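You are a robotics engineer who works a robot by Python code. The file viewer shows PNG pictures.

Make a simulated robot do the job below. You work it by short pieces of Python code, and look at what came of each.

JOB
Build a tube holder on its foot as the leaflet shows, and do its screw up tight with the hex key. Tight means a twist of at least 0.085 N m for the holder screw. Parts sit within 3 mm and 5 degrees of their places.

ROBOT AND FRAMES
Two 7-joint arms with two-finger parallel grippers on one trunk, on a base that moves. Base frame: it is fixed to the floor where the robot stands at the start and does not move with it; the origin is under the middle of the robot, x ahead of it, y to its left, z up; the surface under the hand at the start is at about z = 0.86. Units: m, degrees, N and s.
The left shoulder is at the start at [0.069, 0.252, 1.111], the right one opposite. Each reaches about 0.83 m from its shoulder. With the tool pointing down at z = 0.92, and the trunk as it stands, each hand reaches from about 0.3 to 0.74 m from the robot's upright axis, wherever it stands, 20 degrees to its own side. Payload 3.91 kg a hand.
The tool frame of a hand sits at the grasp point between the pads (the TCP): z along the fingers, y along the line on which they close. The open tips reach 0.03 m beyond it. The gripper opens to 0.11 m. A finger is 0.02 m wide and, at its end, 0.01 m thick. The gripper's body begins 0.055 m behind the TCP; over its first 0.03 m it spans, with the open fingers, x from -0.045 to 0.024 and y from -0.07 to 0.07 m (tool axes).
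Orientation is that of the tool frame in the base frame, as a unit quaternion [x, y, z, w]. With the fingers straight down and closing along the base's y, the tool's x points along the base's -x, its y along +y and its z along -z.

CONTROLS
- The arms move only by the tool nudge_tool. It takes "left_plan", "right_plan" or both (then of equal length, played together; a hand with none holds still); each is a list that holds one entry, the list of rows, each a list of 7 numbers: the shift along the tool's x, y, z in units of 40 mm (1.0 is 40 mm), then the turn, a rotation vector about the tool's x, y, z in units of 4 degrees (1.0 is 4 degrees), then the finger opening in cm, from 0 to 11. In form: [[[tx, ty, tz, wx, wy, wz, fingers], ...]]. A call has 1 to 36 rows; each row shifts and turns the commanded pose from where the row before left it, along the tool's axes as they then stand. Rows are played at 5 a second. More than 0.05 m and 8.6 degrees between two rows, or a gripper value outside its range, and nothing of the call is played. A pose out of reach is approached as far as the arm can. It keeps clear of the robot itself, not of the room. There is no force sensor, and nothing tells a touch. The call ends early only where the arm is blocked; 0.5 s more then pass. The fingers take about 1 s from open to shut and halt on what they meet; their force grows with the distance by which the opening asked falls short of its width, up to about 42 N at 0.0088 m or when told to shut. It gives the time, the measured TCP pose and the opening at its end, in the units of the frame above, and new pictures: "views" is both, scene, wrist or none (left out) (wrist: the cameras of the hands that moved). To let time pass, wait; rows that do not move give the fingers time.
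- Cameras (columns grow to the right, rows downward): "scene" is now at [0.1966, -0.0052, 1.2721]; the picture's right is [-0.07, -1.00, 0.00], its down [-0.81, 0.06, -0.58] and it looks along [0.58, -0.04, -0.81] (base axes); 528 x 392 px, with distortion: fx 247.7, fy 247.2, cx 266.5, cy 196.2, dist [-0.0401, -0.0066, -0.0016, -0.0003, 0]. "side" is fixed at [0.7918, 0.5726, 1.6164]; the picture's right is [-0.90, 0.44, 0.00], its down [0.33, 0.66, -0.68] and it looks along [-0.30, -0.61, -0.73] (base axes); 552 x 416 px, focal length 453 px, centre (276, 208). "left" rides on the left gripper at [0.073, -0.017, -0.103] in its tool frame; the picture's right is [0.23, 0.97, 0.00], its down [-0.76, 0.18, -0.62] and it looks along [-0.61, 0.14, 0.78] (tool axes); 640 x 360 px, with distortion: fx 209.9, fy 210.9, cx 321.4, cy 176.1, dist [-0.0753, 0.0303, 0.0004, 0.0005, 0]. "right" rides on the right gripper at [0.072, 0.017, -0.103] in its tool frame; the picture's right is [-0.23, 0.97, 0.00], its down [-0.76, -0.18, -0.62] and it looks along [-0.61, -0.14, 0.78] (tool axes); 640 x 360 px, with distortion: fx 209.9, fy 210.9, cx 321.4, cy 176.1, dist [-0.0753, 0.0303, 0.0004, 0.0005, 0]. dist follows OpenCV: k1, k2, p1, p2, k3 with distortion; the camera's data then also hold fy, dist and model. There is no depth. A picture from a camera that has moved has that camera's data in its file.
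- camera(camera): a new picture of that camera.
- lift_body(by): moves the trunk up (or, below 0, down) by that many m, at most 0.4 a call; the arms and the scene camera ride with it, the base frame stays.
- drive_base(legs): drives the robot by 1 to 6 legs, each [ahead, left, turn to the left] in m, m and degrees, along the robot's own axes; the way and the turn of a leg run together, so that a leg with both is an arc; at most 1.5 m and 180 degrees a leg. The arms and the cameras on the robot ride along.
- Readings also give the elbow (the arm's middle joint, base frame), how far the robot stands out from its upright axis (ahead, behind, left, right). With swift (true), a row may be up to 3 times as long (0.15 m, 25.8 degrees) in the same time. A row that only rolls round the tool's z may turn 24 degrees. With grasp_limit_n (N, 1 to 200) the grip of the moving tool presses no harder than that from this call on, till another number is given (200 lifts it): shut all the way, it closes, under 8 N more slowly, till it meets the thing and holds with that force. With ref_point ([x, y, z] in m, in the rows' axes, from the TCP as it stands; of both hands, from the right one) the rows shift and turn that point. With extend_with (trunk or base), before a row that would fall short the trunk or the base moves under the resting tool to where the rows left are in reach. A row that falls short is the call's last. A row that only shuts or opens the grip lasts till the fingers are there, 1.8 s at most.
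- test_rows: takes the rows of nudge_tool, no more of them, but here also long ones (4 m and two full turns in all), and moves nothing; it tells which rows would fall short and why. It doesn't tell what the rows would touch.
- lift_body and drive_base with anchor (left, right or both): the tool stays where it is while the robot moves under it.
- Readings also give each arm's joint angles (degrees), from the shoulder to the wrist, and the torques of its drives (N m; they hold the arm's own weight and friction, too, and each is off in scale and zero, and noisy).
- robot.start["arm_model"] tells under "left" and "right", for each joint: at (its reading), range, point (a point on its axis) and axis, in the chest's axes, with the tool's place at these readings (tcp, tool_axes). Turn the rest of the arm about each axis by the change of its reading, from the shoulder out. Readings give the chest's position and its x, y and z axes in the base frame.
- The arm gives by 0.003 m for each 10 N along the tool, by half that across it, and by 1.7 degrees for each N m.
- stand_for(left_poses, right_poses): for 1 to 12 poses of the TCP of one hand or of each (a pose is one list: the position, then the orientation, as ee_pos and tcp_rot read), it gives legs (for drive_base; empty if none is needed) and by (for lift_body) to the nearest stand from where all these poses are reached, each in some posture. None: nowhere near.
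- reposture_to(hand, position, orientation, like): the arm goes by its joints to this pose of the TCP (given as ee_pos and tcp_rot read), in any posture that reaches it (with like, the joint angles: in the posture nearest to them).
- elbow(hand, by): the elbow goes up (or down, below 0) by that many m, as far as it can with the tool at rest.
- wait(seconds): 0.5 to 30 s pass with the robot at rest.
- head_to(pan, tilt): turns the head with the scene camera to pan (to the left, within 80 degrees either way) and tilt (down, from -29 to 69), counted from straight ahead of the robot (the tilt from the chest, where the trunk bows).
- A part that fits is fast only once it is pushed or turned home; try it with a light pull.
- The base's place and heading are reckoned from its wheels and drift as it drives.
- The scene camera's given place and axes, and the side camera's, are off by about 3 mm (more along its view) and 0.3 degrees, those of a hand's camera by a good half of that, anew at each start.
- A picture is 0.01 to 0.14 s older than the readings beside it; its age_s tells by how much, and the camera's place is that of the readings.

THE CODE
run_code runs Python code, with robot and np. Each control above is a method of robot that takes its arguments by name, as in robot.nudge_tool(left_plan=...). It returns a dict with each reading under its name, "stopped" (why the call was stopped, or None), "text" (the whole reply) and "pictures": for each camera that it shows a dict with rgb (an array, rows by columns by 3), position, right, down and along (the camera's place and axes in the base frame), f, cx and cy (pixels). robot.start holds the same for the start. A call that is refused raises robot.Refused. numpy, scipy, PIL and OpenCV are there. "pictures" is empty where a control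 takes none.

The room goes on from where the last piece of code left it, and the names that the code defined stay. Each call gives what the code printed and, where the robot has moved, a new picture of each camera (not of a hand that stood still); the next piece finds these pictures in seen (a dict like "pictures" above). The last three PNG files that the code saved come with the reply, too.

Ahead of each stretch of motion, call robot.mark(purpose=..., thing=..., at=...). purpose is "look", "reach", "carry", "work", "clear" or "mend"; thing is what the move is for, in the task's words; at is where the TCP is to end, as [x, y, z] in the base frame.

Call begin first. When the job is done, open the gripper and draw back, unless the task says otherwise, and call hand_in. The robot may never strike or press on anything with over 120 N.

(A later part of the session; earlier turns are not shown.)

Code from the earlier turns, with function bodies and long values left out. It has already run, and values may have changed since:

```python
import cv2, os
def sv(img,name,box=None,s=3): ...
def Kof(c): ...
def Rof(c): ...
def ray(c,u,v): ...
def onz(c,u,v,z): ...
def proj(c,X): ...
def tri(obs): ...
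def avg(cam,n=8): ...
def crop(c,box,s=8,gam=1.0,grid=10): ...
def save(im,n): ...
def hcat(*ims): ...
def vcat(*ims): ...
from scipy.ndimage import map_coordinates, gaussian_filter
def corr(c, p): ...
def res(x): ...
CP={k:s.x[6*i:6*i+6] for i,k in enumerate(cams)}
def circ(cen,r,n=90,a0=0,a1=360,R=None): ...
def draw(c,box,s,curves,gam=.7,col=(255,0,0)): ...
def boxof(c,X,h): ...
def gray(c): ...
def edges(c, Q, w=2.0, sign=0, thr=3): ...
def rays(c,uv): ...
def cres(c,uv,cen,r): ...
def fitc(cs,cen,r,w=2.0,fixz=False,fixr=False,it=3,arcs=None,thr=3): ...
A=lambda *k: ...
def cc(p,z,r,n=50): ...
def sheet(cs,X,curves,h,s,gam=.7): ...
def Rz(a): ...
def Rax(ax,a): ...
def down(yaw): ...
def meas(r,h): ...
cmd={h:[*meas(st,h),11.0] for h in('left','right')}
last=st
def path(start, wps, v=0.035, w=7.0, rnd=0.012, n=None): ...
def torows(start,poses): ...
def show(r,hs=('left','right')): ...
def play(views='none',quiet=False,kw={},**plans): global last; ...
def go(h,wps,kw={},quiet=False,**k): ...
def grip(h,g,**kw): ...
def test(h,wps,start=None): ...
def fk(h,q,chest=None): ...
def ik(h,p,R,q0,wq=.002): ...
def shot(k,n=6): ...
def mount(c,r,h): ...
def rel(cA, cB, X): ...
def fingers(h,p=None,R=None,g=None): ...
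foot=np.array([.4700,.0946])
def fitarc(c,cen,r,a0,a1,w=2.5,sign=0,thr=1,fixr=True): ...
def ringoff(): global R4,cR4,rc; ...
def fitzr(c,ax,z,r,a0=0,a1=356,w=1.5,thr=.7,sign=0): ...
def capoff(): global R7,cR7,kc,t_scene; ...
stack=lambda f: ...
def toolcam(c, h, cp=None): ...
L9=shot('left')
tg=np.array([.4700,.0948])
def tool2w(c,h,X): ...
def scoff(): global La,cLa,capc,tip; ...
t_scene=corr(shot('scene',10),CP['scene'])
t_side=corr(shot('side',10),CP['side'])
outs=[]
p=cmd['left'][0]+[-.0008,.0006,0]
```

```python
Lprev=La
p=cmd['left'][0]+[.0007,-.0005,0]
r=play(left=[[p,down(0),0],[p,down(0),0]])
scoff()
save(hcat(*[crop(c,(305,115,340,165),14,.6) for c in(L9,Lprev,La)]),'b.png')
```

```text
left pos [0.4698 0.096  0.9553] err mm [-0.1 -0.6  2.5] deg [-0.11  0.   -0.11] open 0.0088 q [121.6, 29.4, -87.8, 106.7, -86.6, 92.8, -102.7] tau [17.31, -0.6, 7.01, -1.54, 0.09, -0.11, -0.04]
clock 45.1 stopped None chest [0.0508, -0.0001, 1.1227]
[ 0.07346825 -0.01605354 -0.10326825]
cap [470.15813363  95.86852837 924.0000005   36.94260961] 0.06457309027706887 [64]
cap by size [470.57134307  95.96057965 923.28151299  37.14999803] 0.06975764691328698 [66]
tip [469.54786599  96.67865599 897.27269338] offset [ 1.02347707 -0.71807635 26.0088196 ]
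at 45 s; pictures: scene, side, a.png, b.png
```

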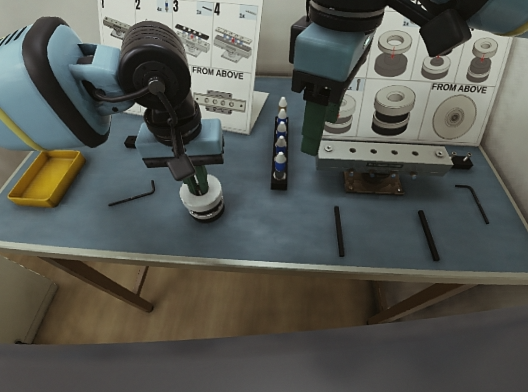

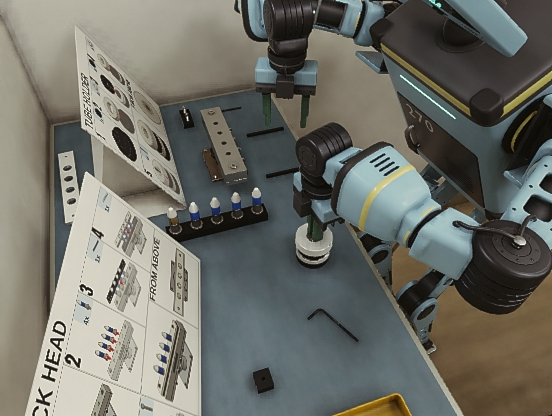

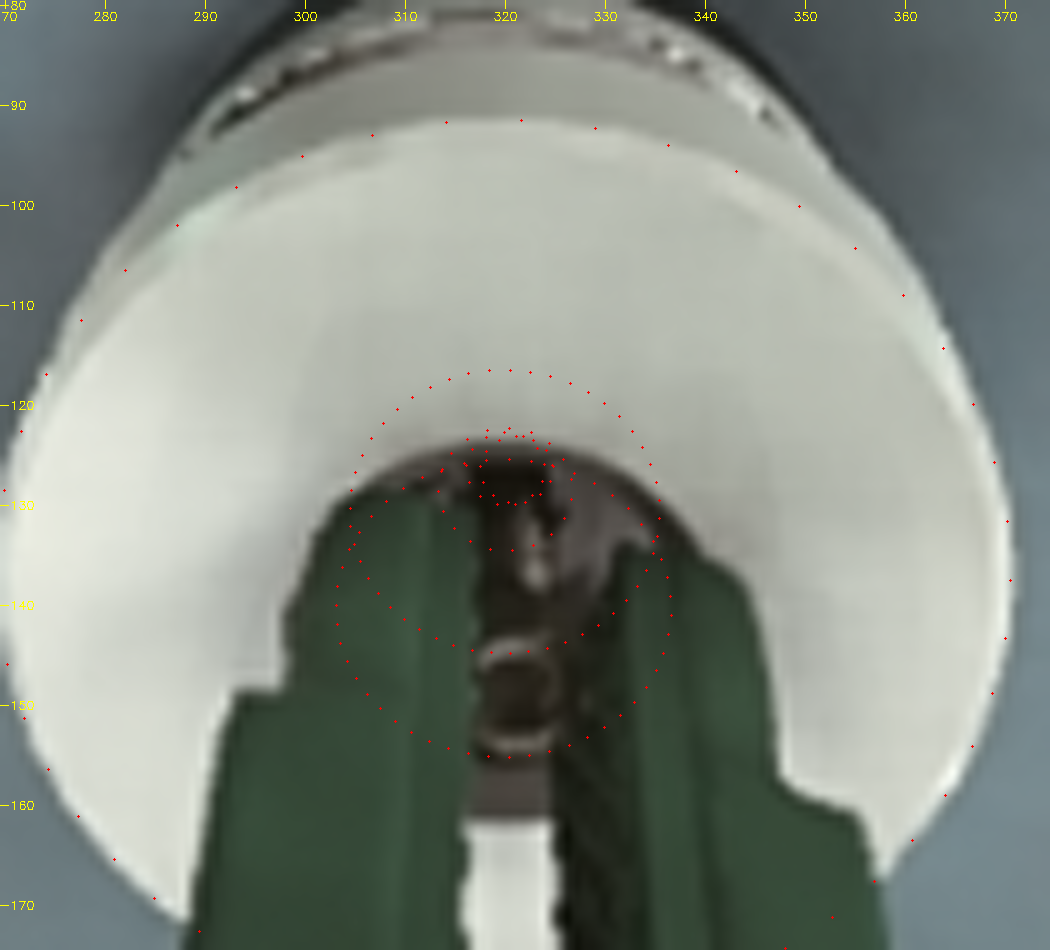

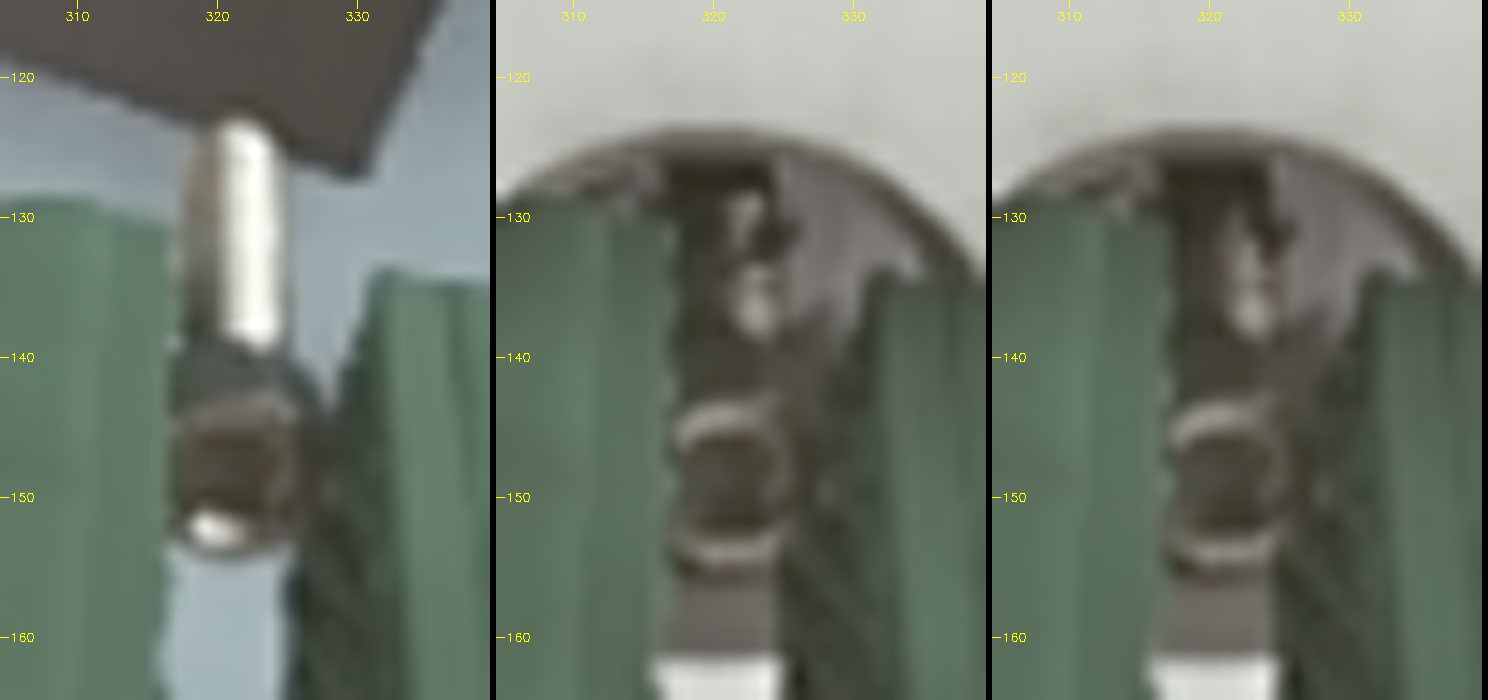

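```python
p=cmd['left'][0]+[.0001,-.0001,.0025]
r=play(left=[[p,down(0),0],[p,down(0),0]])
Lprev=La
scoff()
save(hcat(*[crop(c,(305,115,340,165),14,.6) for c in(L9,Lprev,La)]),'b.png')
```

```text
left pos [0.4695 0.0954 0.9561] err mm [-0.5 -1.1  0.8] deg [-0.11  0.11 -0.11] open 0.0088 q [121.6, 29.2, -87.7, 106.4, -86.6, 92.8, -102.8] tau [18.28, -1.35, 8.82, -1.31, -0.03, -0.14, -0.07]
clock 45.7 stopped None chest [0.0512, -0.0001, 1.1226]
[ 0.07377447 -0.0158532  -0.10282127]
cap [469.81060614  95.5864111  924.0000005   37.05877461] 0.04904019286205638 [66]
cap by size [469.99957598  95.62413785 923.66430923  37.1499984 ] 0.04768898225445545 [65]
tip [469.02543436  96.20360198 897.70956188] offset [ 0.97414161 -0.57946413 25.95474735]
at 46 s; pictures: scene, side, a.png, b.png
```

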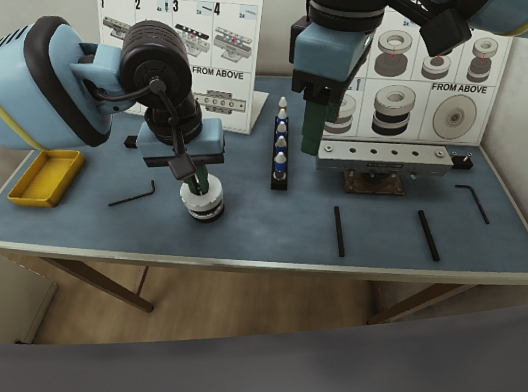

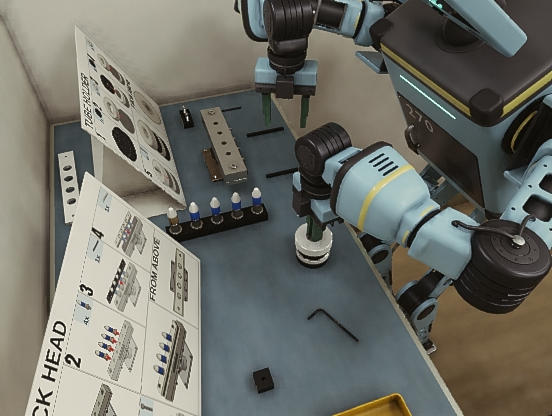

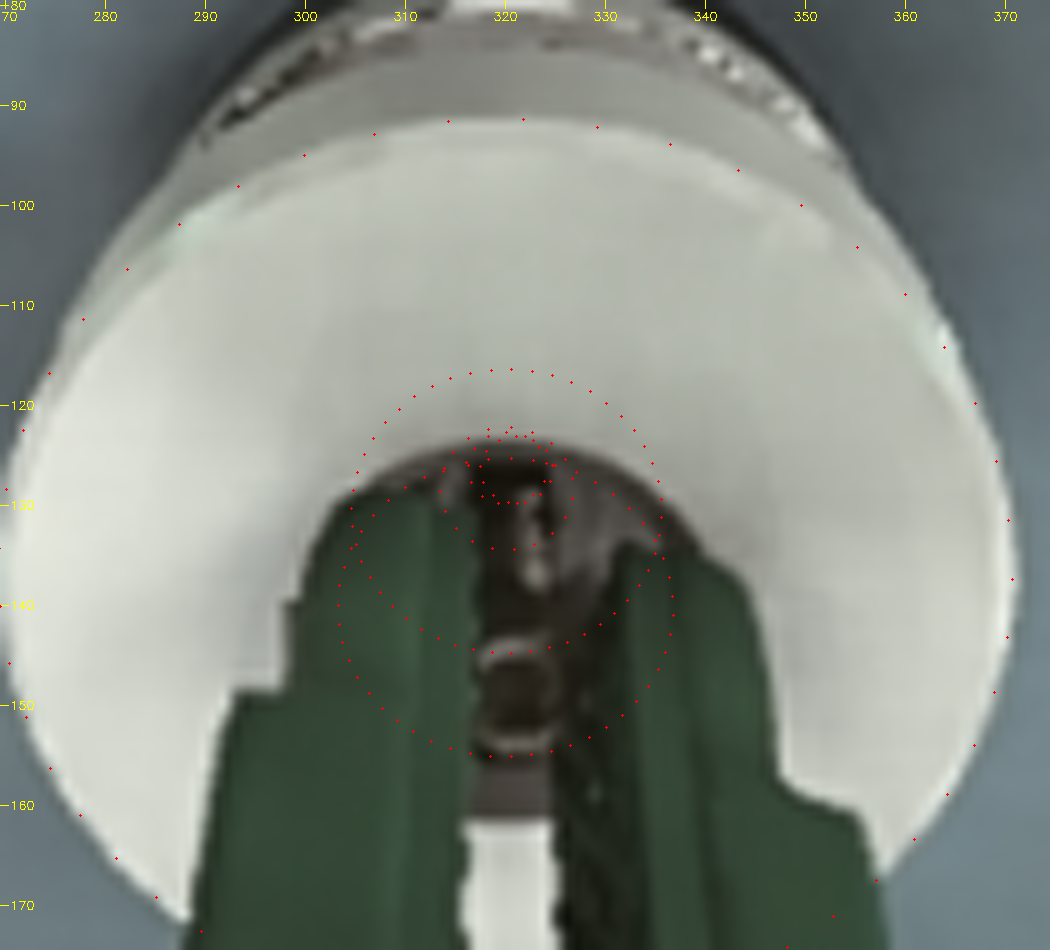

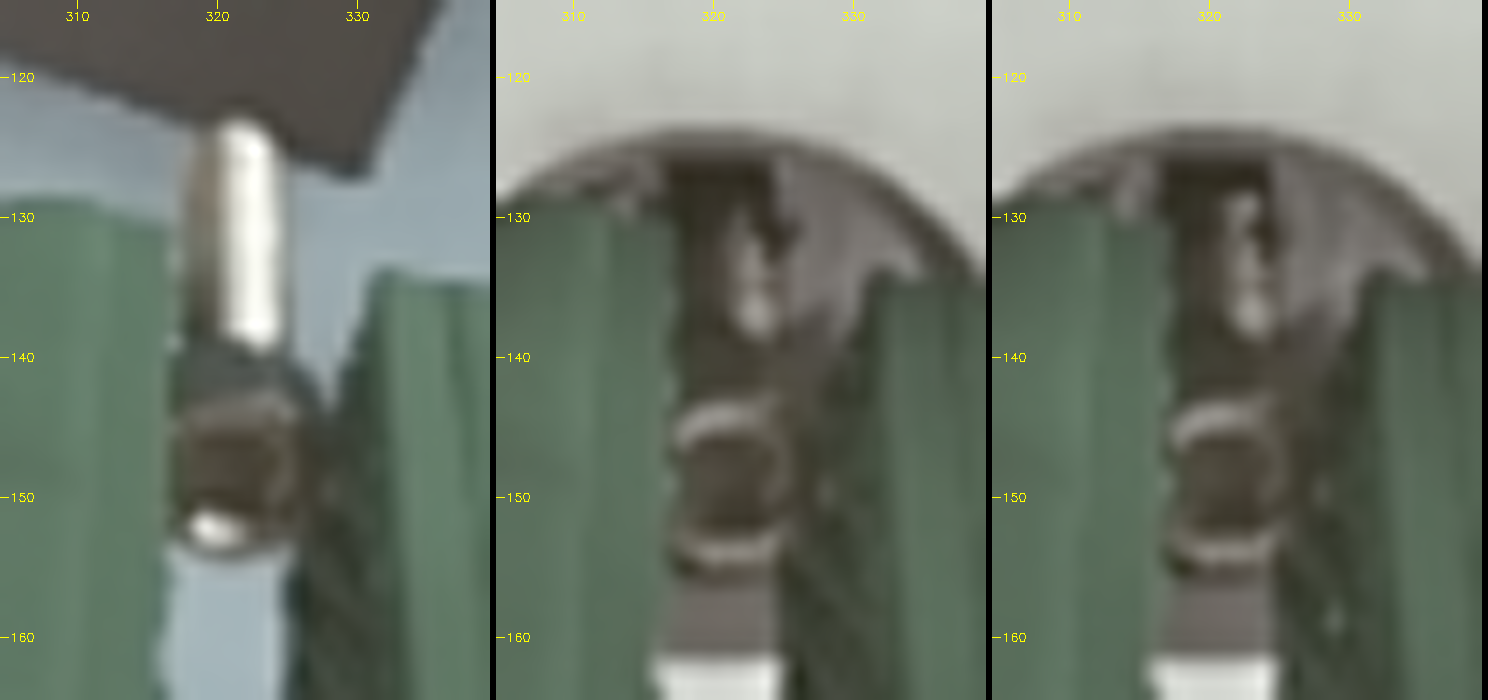

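```python
p=cmd['left'][0]+[.0005,-.0008,0]
r=play(left=[[p,down(0),0],[p+[0,0,-.001],down(0),0],[p+[0,0,-.002],down(0),0]])
Lprev=La
scoff()
save(hcat(*[crop(c,(305,115,340,165),14,.6) for c in(L9,Lprev,La)]),'b.png')
```

```text
left pos [0.4694 0.0953 0.9561] err mm [-1.1 -0.4  2.8] deg [-0.11  0.   -0.11] open 0.0088 q [121.6, 29.2, -87.7, 106.4, -86.6, 92.8, -102.8] tau [17.44, -0.6, 7.5, -0.76, -0.09, -0.24, -0.08]
clock 46.3 stopped None chest [0.051, -0.0001, 1.1227]
[ 0.07356885 -0.01575294 -0.10286885]
cap [469.85479575  95.61002673 924.00000062  37.07730454] 0.06287434182249488 [66]
cap by size [470.00697014  95.64042011 923.73205694  37.14999798] 0.06397768075776245 [66]
tip [469.07303058  96.13731412 897.66983318] offset [ 0.93393956 -0.49689401 26.06222376]
at 46 s; pictures: scene, side, a.png, b.png
```

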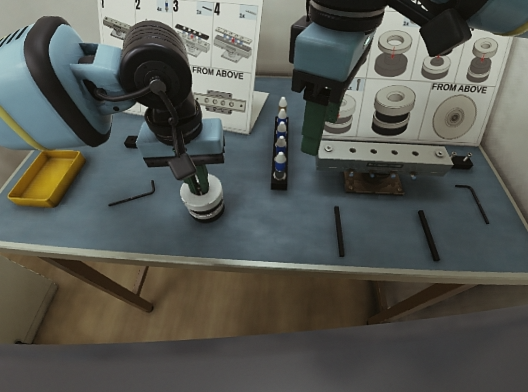

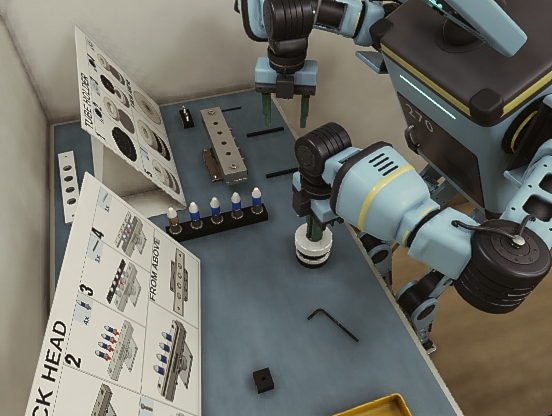

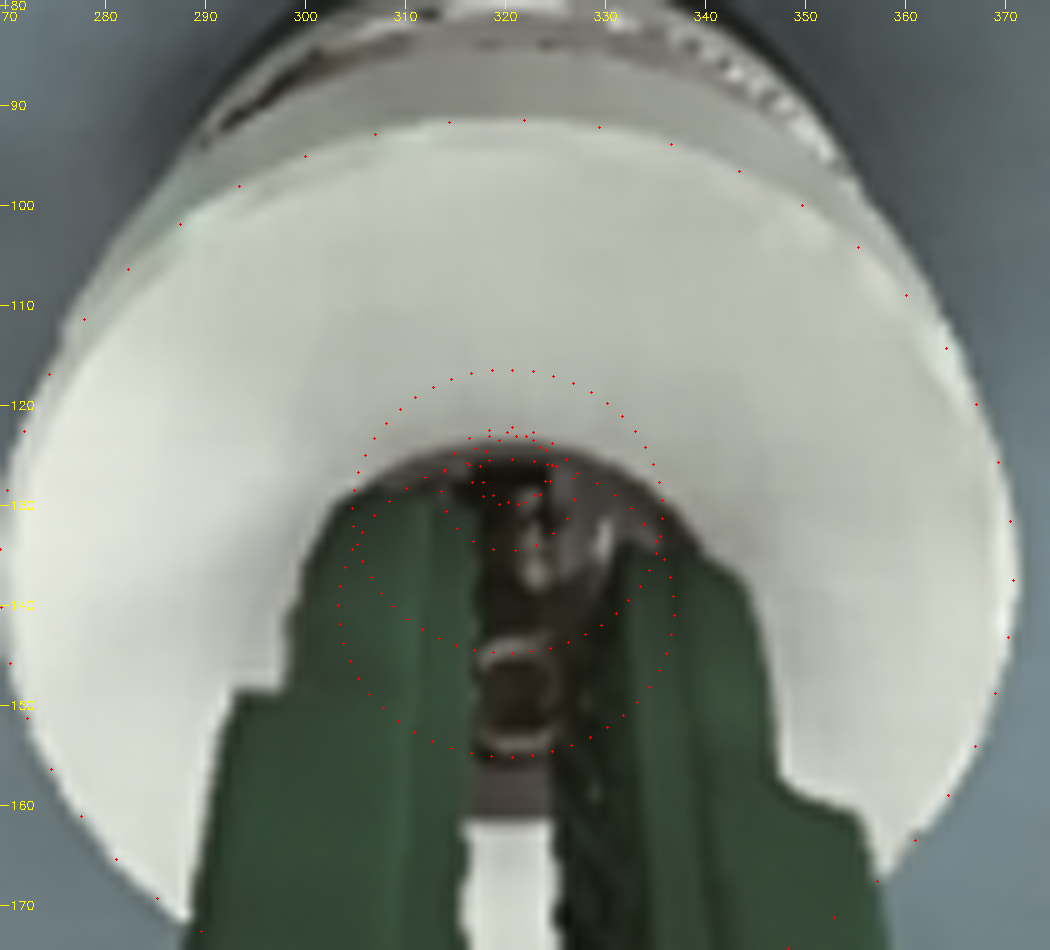

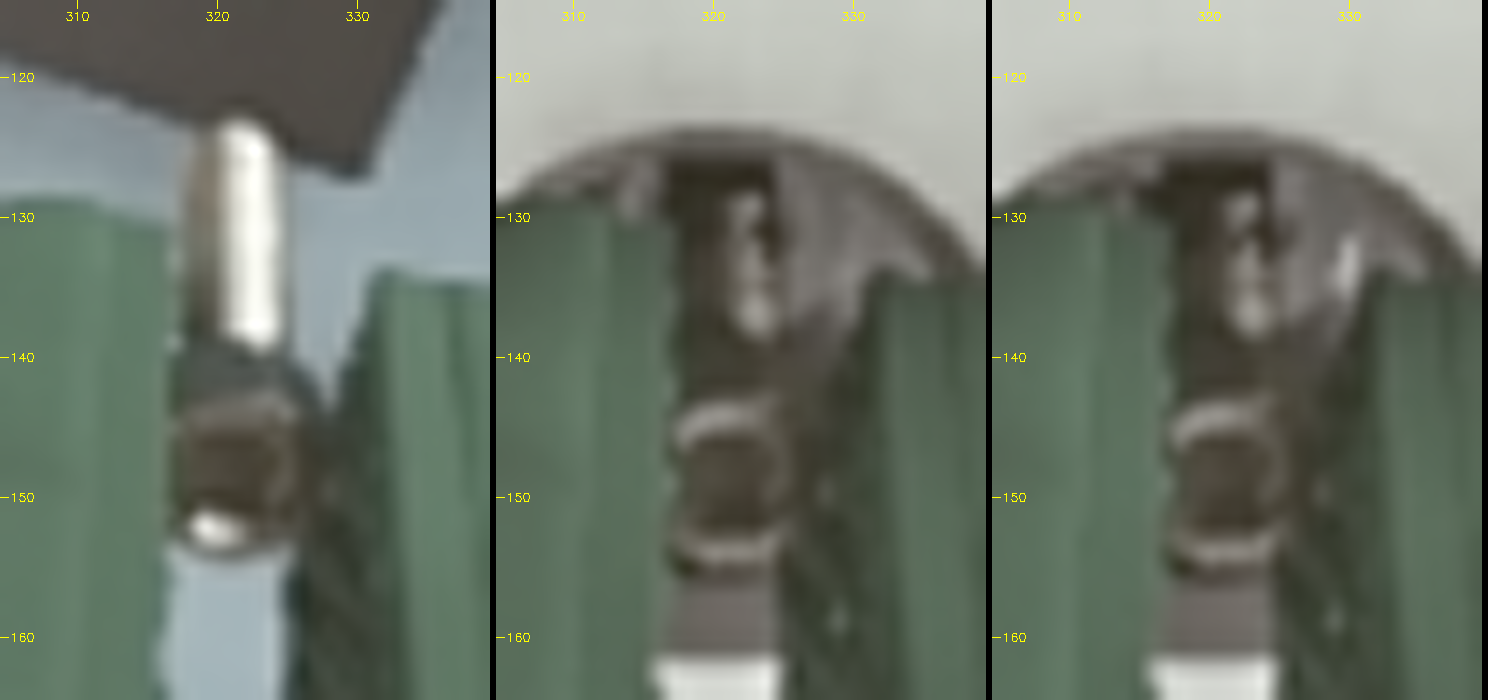

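```python
def shift(a,b,box):
    A_=gray(a)[box[1]:box[3],box[0]:box[2]].astype(np.float32);B_=gray(b)[box[1]:box[3],box[0]:box[2]].astype(np.float32)
    w=np.eye(2,3,dtype=np.float32); _,w=cv2.findTransformECC(A_,B_,w,cv2.MOTION_TRANSLATION,(3,100,1e-7),None,3); return w[:,2].round(2)
for n,b in dict(key=(390,155,495,200),rack=(90,105,200,190),cap=(262,100,300,170),foot=(295,68,345,82)).items(): print(n,shift(Lprev,La,b))
for c in(Lprev,La):
    c=corr(c,CP['left']); print('foot',fitarc(c,np.r_[.470,.0955,.860],.0335,145,215,w=2.5),'washer',fitarc(c,np.r_[.470,.0955,.877],.0343,145,215,w=1.5))
t_scene=corr(shot('scene',10),CP['scene']); t_side=corr(shot('side',10),CP['side'])
pm=tool2w(La,'left',[0,0,0]); Rm=meas(last,'left')[1]
save(sheet([t_scene,t_side],[*tg,.915],fingers('left',pm,Rm,.9)+[cc(tg,.9237,.0368)],27,13,.9),'a.png')
save(crop(La,(262,60,380,180),8,.8),'b.png')
```

```text
key [0.17 0.02]
rack [ 0.17 -0.02]
cap [0.08 0.01]
foot [0.07 0.03]
foot (array([471.88,  97.49,  33.5 ]), 0.15, 70) washer (array([469.13,  95.84,  34.3 ]), 0.06, 70)
foot (array([471.96,  97.65,  33.5 ]), 0.16, 70) washer (array([469.2 ,  95.88,  34.3 ]), 0.05, 70)
at 46 s; pictures: a.png, b.png
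```

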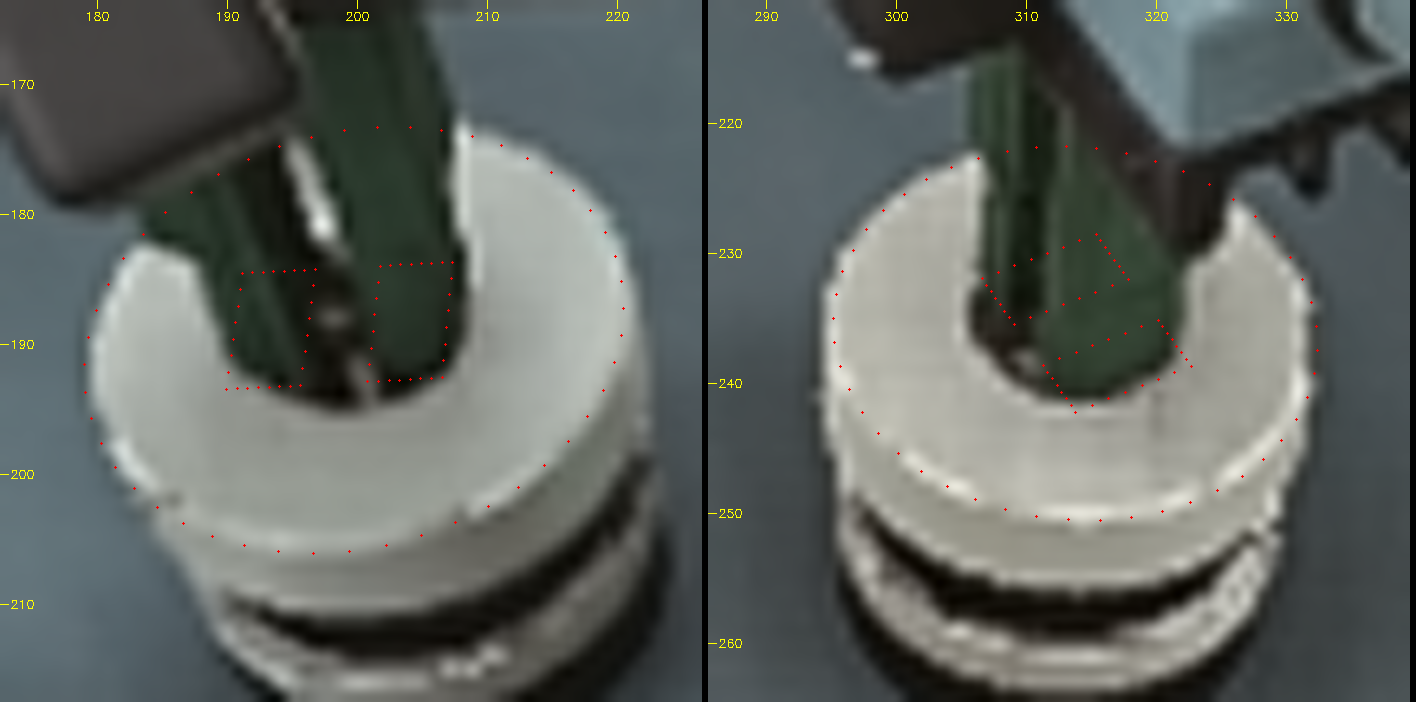

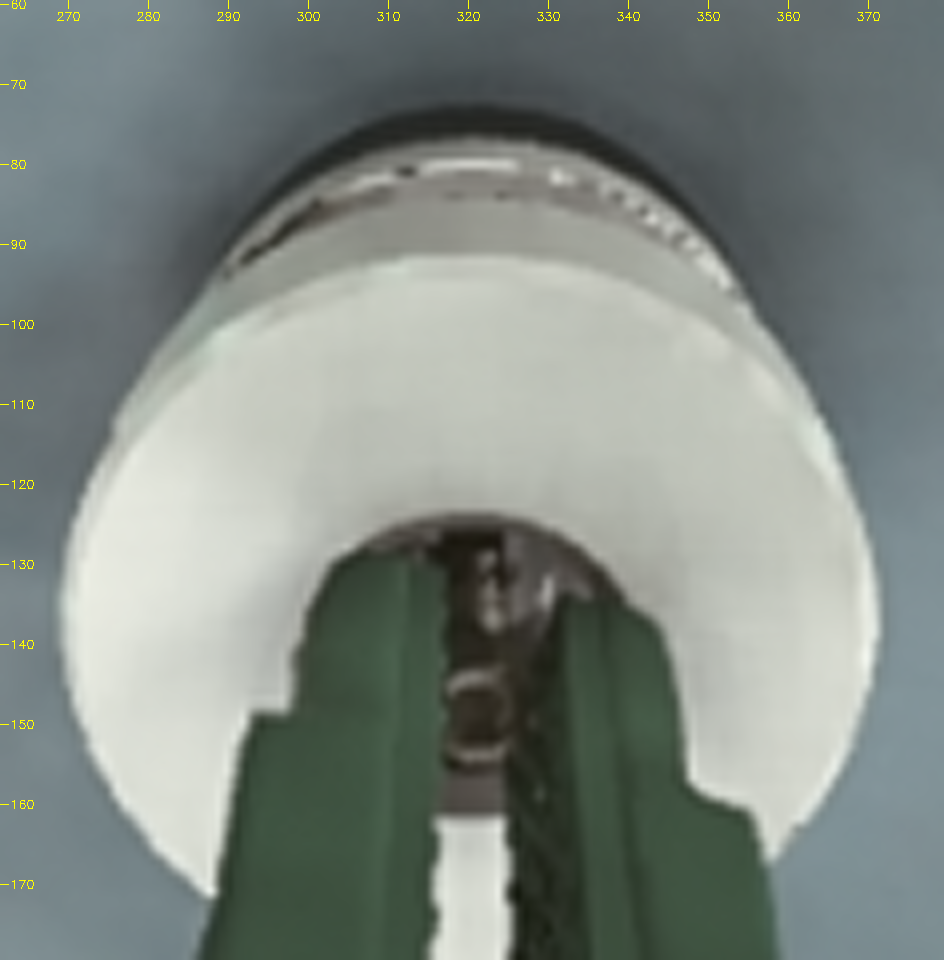

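```python
robot.mark(purpose='clear',thing='holder screw',at=[*tg,.985])
r=grip('left',1.3)
Lprev=La
scoff()
save(hcat(*[crop(c,(305,115,340,165),14,.6) for c in(Lprev,La)]),'b.png')
```

```text
left pos [0.47   0.0957 0.9569] err mm [-0.5  0.   3.6] deg [-0.11  0.   -0.11] open 0.0127 q [121.6, 29.2, -87.7, 106.2, -86.6, 92.8, -102.9] tau [17.93, -0.81, 7.75, -1.41, -0.04, -0.19, -0.06]
clock 46.9 stopped None chest [0.0509, -0.0001, 1.1227]
[ 0.07336605 -0.01715093 -0.10206605]
cap [470.15867048  95.08610493 924.00000056  37.09658033] 0.060311201058298874 [66]
cap by size [470.27155088  95.10929963 923.80099212  37.14999817] 0.057464229094413705 [66]
tip [470.01250015  95.59162774 897.77963996] offset [ 0.25905073 -0.48232811 26.02135216]
at 47 s; pictures: scene, left, side, a.png, b.png
```

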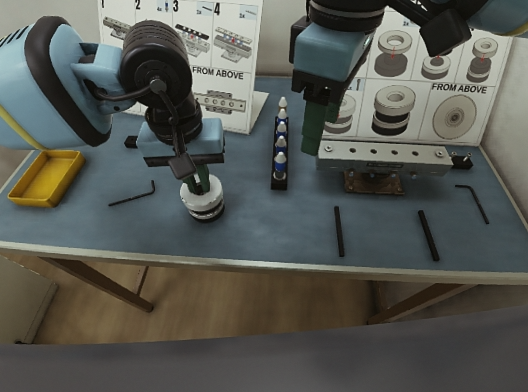

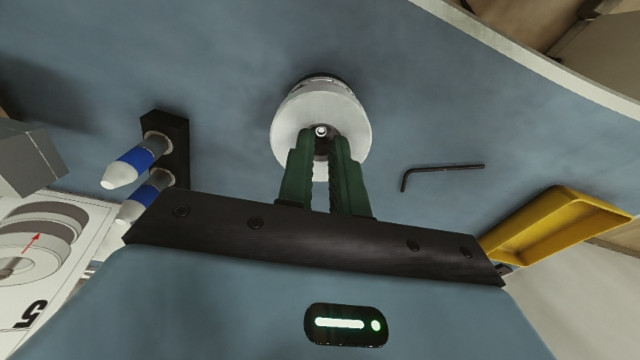

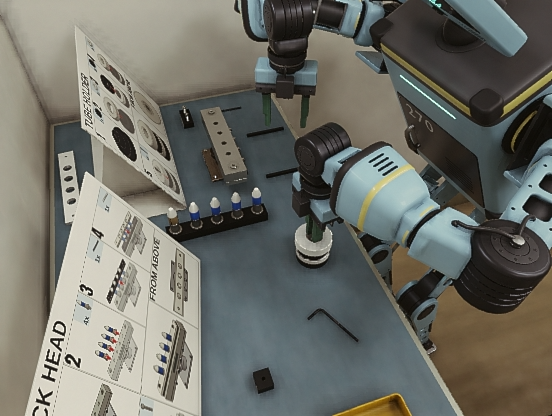

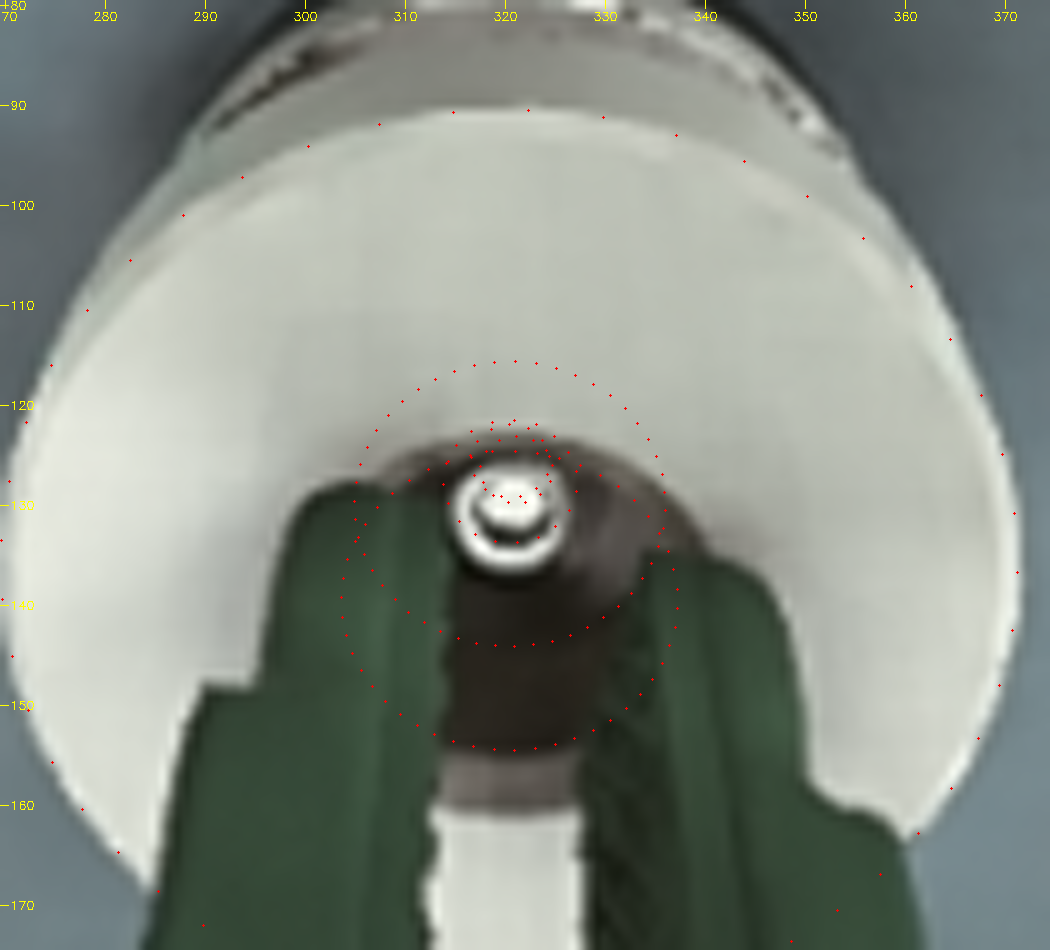

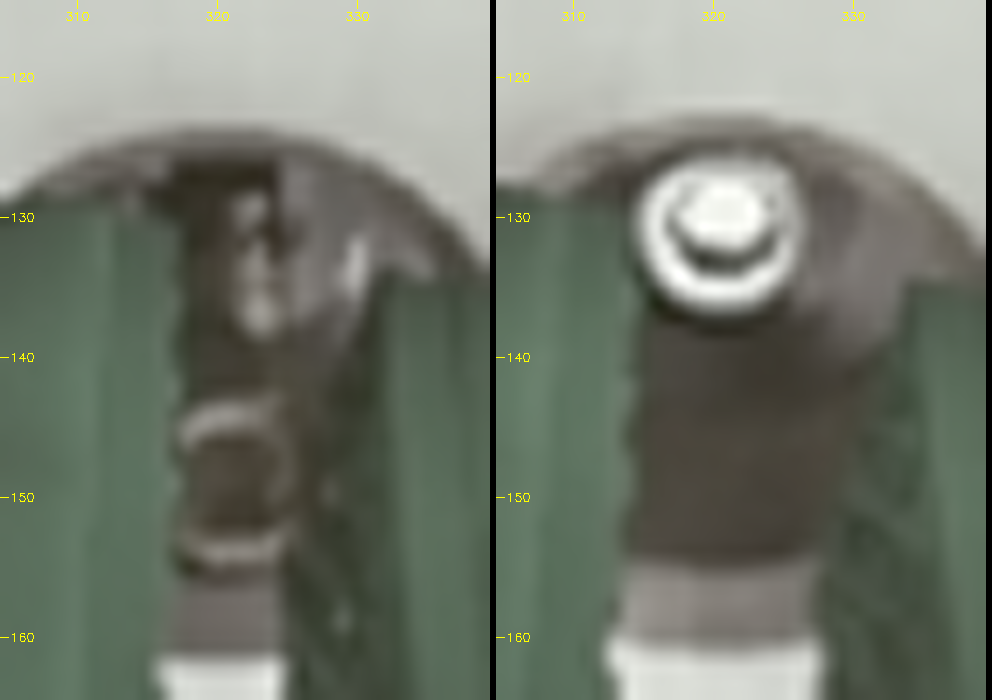

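```python
print('head',fitzr(cLa,capc[:2],.906,.005,w=2.5), 'cap',capc)
Lscrew0=La
KL=np.array([.4906,.2980]); KM=np.array([.5050,.2530]); KS=np.array([.5510,.2197])
ku=(KM-KL)/np.linalg.norm(KM-KL); KY=np.degrees(np.arctan2(-ku[1],-ku[0])); print(ku,KY)
def side(az,tilt):
    # fingers toward azimuth az, tilted from straight down by tilt, camera side up
    d=np.array([np.cos(np.radians(az)),np.sin(np.radians(az)),0]); t=np.radians(tilt)
    z=d*np.sin(t)+np.array([0,0,-np.cos(t)]); x=d*np.cos(t)+np.array([0,0,np.sin(t)])
    return np.c_[x,np.cross(z,x),z]
q=last['left_joint angles']
q1,e=ik('left',np.r_[KL+.027*ku,.891],down(KY),q); print(q1.round(),e)
for az in(-90,-72,-55,-40):
    Rh=side(az,90); ph=np.r_[.47,.11,1.0]-.0285*Rh[:,2]
    q2,e=ik('left',ph,Rh,q1); Rf=side(az,62); pf=np.r_[foot,.873]-.023*Rf[:,2]
    q3,e3=ik('left',pf,Rf,q2); print(az,q2.round(),round(e,1),fk('left',q2)[2][3].round(2),'|',q3.round(),round(e3,1),fk('left',q3)[2][3].round(2))
    q4,e4=ik('right',np.r_[.47,.11,1.066],down(az-90),last['right_joint angles']); print('   right',q4.round(),round(e4,1))
```

```text
head (array([905.98,   4.46]), 0.16, 64) cap [0.47027155 0.0951093  0.92380099]
[ 0.30477573 -0.95242415] 107.74467162505697
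[115.  53. -90. 106. -93.  87. -19.] 0.00011186899079152998
-90 [ 60.  46. -30. 108. -46.  56. -68.] 0.0 [0.21 0.48 0.92] | [ 67.  47. -46. 108. -74.  58. -55.] 0.0 [0.24 0.48 0.93]
   right [ 170.  -21. -147.   71. -164.  -66. -148.] 49.9
-72 [ 49.  51. -25. 123. -62.  34. -55.] 0.0 [0.17 0.5  0.92] | [ 56.  48. -39. 120. -97.  47. -30.] 0.0 [0.2  0.49 0.91]
   right [ 170.  -21. -147.   71. -164.  -66. -166.] 49.9
-55 [103.  70. -98. 135. -62. -17. -47.] 0.0 [0.2  0.55 1.07] | [ 135.   49. -140.  130.  -27.  -24.  -66.] 0.0 [0.3  0.49 1.16]
   right [ 170.  -23. -147.   68. -164.  -70. -172.] 43.4
-40 [ 108.   65. -107.  143.  -37.  -43.  -73.] 0.0 [0.23 0.54 1.07] | [ 118.   52. -121.  136.   -5.  -45.  -87.] 0.0 [0.29 0.5  1.1 ]
   right [ 170.  -23. -147.   67. -164.  -73. -172.] 71.0
at 47 s; pictures: none, as the robot has not moved
```

```python
kg=KL+.027*ku
robot.mark(purpose='reach',thing='hex key',at=[*kg,.893])
p=cmd['left'][0]
r=go('left',[(p+[0,0,.022],down(0),1.5),([.482,.17,.985],down(KY*.55),2.2),([*kg,.915],down(KY),2.6)],v=.03,w=8)
Lk=shot('left',10); cLk=corr(Lk,CP['left']); print(mount(Lk,last,'left')[0])
KC=KL+((KS-KL)@ku)*ku
keyline=[np.linspace(np.r_[KL,.8625],np.r_[KC,.8625],30),np.linspace(np.r_[KC,.8625],np.r_[KS,.8625],12)]
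save(draw(cLk,(230,0,400,190),6,keyline+fingers('left',np.r_[kg,.8915]),.8),'a.png')
t_scene=corr(shot('scene',10),CP['scene']); t_side=corr(shot('side',10),CP['side'])
```

```text
left pos [0.4978 0.2711 0.9155] err mm [-1.  -1.2  0.5] deg [-0.25  0.04  0.23] open 0.0257 q [117.7, 53.4, -90.9, 106.7, -90.6, 88.3, -18.8] tau [17.57, -1.05, 8.92, -0.37, 0.04, 0.03, -0.05]
clock 50.7 stopped None chest [0.0499, 0.0003, 1.126]
[ 0.0729589  -0.01566853 -0.10414373]
at 51 s; pictures: scene, left, side, a.png
```

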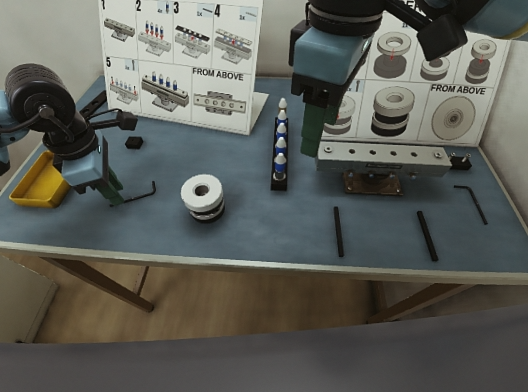

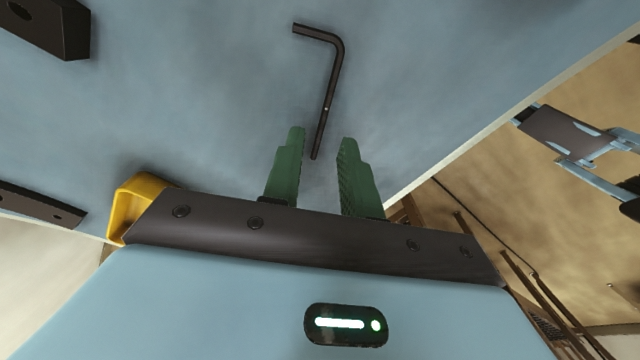

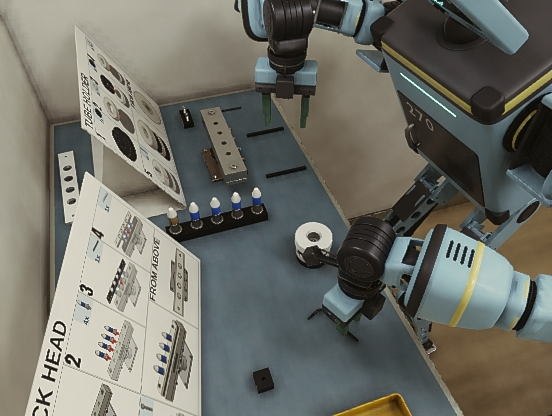

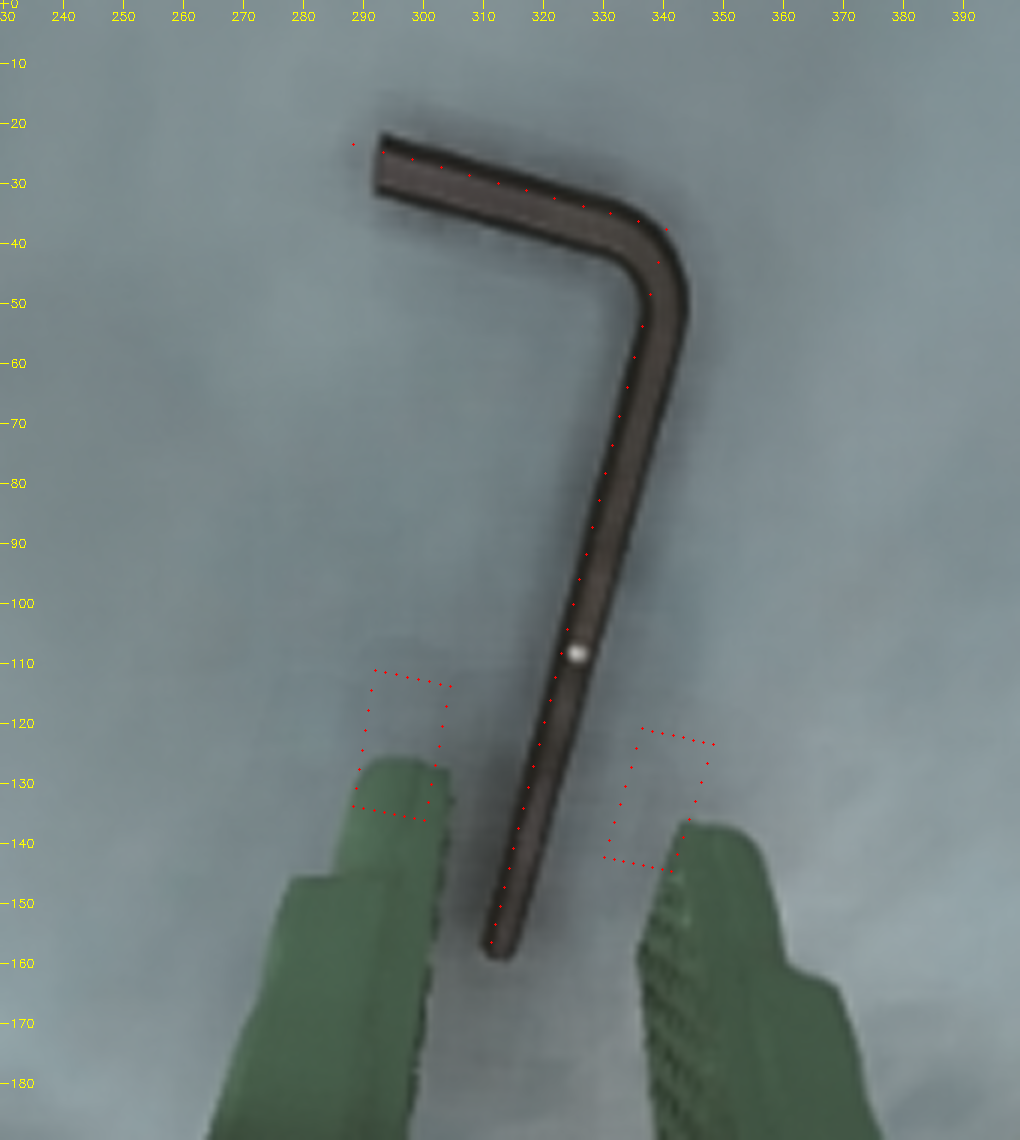

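```python
def band(c,A_,B_,hw=.0027,n=25,w=3.,thr=2):
    # middle points and widths (pixels) of a dark rod near the 3D line A-B
    g=gray(c); Q=np.linspace(A_,B_,n); p=proj(c,Q); t=np.gradient(p,axis=0); t/=np.linalg.norm(t,axis=1)[:,None]; nn=np.c_[t[:,1],-t[:,0]]
    dep=(Q-c['position'])@Rof(c)[2]; out=[]
    for i in range(n):
        h=hw*c['f']/dep[i]; ss=np.arange(-h-w-2,h+w+2.01,.125); v=0
        for o in(-1,0,1):
            q=p[i]+o*t[i]+ss[:,None]*nn[i]; v=v+map_coordinates(g,[q[:,1],q[:,0]],order=1,mode='nearest')/3
        d=gaussian_filter(v,4,order=1,mode='nearest')*8
        m1=np.abs(ss+h)<=w; m2=np.abs(ss-h)<=w
        j1=np.where(m1)[0][np.argmin(d[m1])]; j2=np.where(m2)[0][np.argmax(d[m2])]
        if -d[j1]<thr or d[j2]<thr or j2<=j1: continue
        f=lambda j:ss[j]+.125*(d[j-1]-d[j+1])/(2*(d[j-1]-2*d[j]+d[j+1])+1e-12)
        s1,s2=f(j1),f(j2); out.append([*(p[i]+(s1+s2)/2*nn[i]),(s2-s1)*dep[i]/c['f']*1000])
    return np.array(out).reshape(-1,3)
def online(c,uv,z):
    d=rays(c,uv); o=c['position']; return o+d*((z-o[2])/d[:,2])[:,None]
zk=.8630
b=band(cLk,np.r_[KL+.005*ku,zk],np.r_[KC-.012*ku,zk],w=4); Q=online(cLk,b[:,:2],zk)[:,:2]
m=Q.mean(0); u=np.linalg.svd(Q-m)[2][0]; u*=np.sign(u@ku); print(m,u,np.degrees(np.arctan2(-u[1],-u[0])),b[:,2].round(1),((Q-m)@[u[1],-u[0]]*1000).round(2))
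tipw=onz(cLk,312.3,158.3,zk); print('tip',tipw,'short end',onz(cLk,292.6,26.8,zk),'short mid',onz(cLk,325,35.5,zk))
ku2=u; KY2=np.degrees(np.arctan2(-u[1],-u[0])); KL2=m+((tipw[:2]-m)@u)*u
print('long arm',(onz(cLk,310,31.3,zk)[:2]-KL2)@u,'short',(onz(cLk,292.6,26.8,zk)[:2]-KL2)@[-u[1],u[0]])
print('TCP by camera',tool2w(Lk,'left',[0,0,0]),'cmd',cmd['left'][0])
AZ=-80; HP=np.array([.470,.115,1.005])
Rh=side(AZ,90); ph=HP-.0295*Rh[:,2]; Rf=side(AZ,62); pf=np.r_[foot,.8745]-.024*Rf[:,2]
test('left',[([*kg,.893],down(KY),0),([*kg,.95],down(KY),0),(ph,Rh,0),(ph-.06*Rh[:,2],Rh,9),(pf-.06*Rf[:,2],Rf,9),(pf,Rf,9)])
test('right',[([.455,0,1.12],down(-60),3),([*HP[:2],1.12],down(AZ-90),3),([*HP[:2],1.07],down(AZ-90),3),([*foot,1.03],down(-60),3),([*foot,1.01],down(60),3),([*foot,1.0],down(-60),3),([*foot,1.0],down(-160),3),([*foot,1.0],down(-255),3)])
```

```text
[0.50210093 0.25656951] [ 0.29538857 -0.9553772 ] 107.1808392235124 [5.7 5.5 5.5 5.5 5.7 5.7 5.6 5.5 5.6 5.6 5.6 5.6 5.5 1.9 5.6 5.6 5.6 5.5
 5.6 5.6 5.5 5.5 5.5 5.6 5.5] [ 0.01  0.02  0.1   0.14  0.12  0.03  0.01  0.02  0.04  0.11  0.15  0.12
  0.01 -1.84  0.07  0.12  0.14  0.09  0.04  0.07  0.09  0.09  0.06  0.11
  0.08]
tip [0.48913212 0.29888683 0.863     ] short end [0.54799447 0.21986999 0.863     ] short mid [0.52814499 0.21353729 0.863     ]
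long arm 0.09304848014609038 short 0.03300501851095434
TCP by camera [0.49689712 0.27092495 0.91672568] cmd [0.49882894 0.27228455 0.915     ]
every row is in reach
every row is in reach
at 51 s; pictures: scene, side
```

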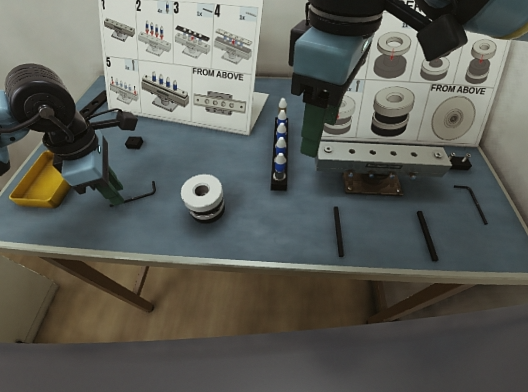

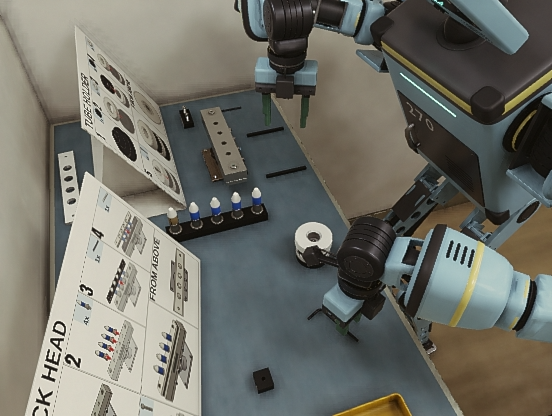

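```python
KY=107.0
KGRASP=np.r_[cmd['left'][0][:2]+.001*np.array([.955,.295])-.001*ku2,.8912]
r=go('left',[(KGRASP,down(KY),1.8)],v=.012)
Lk1=shot('left'); cLk1=corr(Lk1,CP['left']); print('TCP by camera',tool2w(Lk1,'left',[0,0,0]))
def keyintool(c,h='left',z=.0295):
    T=toolcam(c,h); b=band(T,np.array([.014,0,z]),np.array([.052,0,z]),w=4); b=b[b[:,2]>4]; Q=online(T,b[:,:2],z)
    k=np.polyfit(Q[:,0],Q[:,1],1); print('key in tool: y0 mm',round(k[1]*1000,2),'angle',round(np.degrees(k[0]),2),'width',np.median(b[:,2]).round(2),len(b)); return T
T=keyintool(Lk1)
kl=lambda x0,z:[np.linspace([x0-.093,0,z],[x0,0,z],30),np.linspace([x0,0,z],[x0,-.033,z],12)]
save(draw(T,(260,0,380,190),6,kl(.066,.0295)+fingers('left',np.zeros(3),np.eye(3),1.8),.8),'a.png')
```

```text
left pos [0.4985 0.272  0.8919] err mm [-1.  -1.5  0.7] deg [-0.41  0.02  0.41] open 0.0189 q [115.2, 53.1, -91.8, 106.1, -92.9, 86.0, -19.7] tau [17.1, 0.12, 8.12, -0.52, 0.0, -0.17, -0.05]
clock 51.8 stopped None chest [0.0499, 0.0003, 1.126]
TCP by camera [0.49870724 0.27488262 0.89089704]
key in tool: y0 mm 0.72 angle 0.12 width 5.5 23
at 52 s; pictures: scene, left, side, a.png
```

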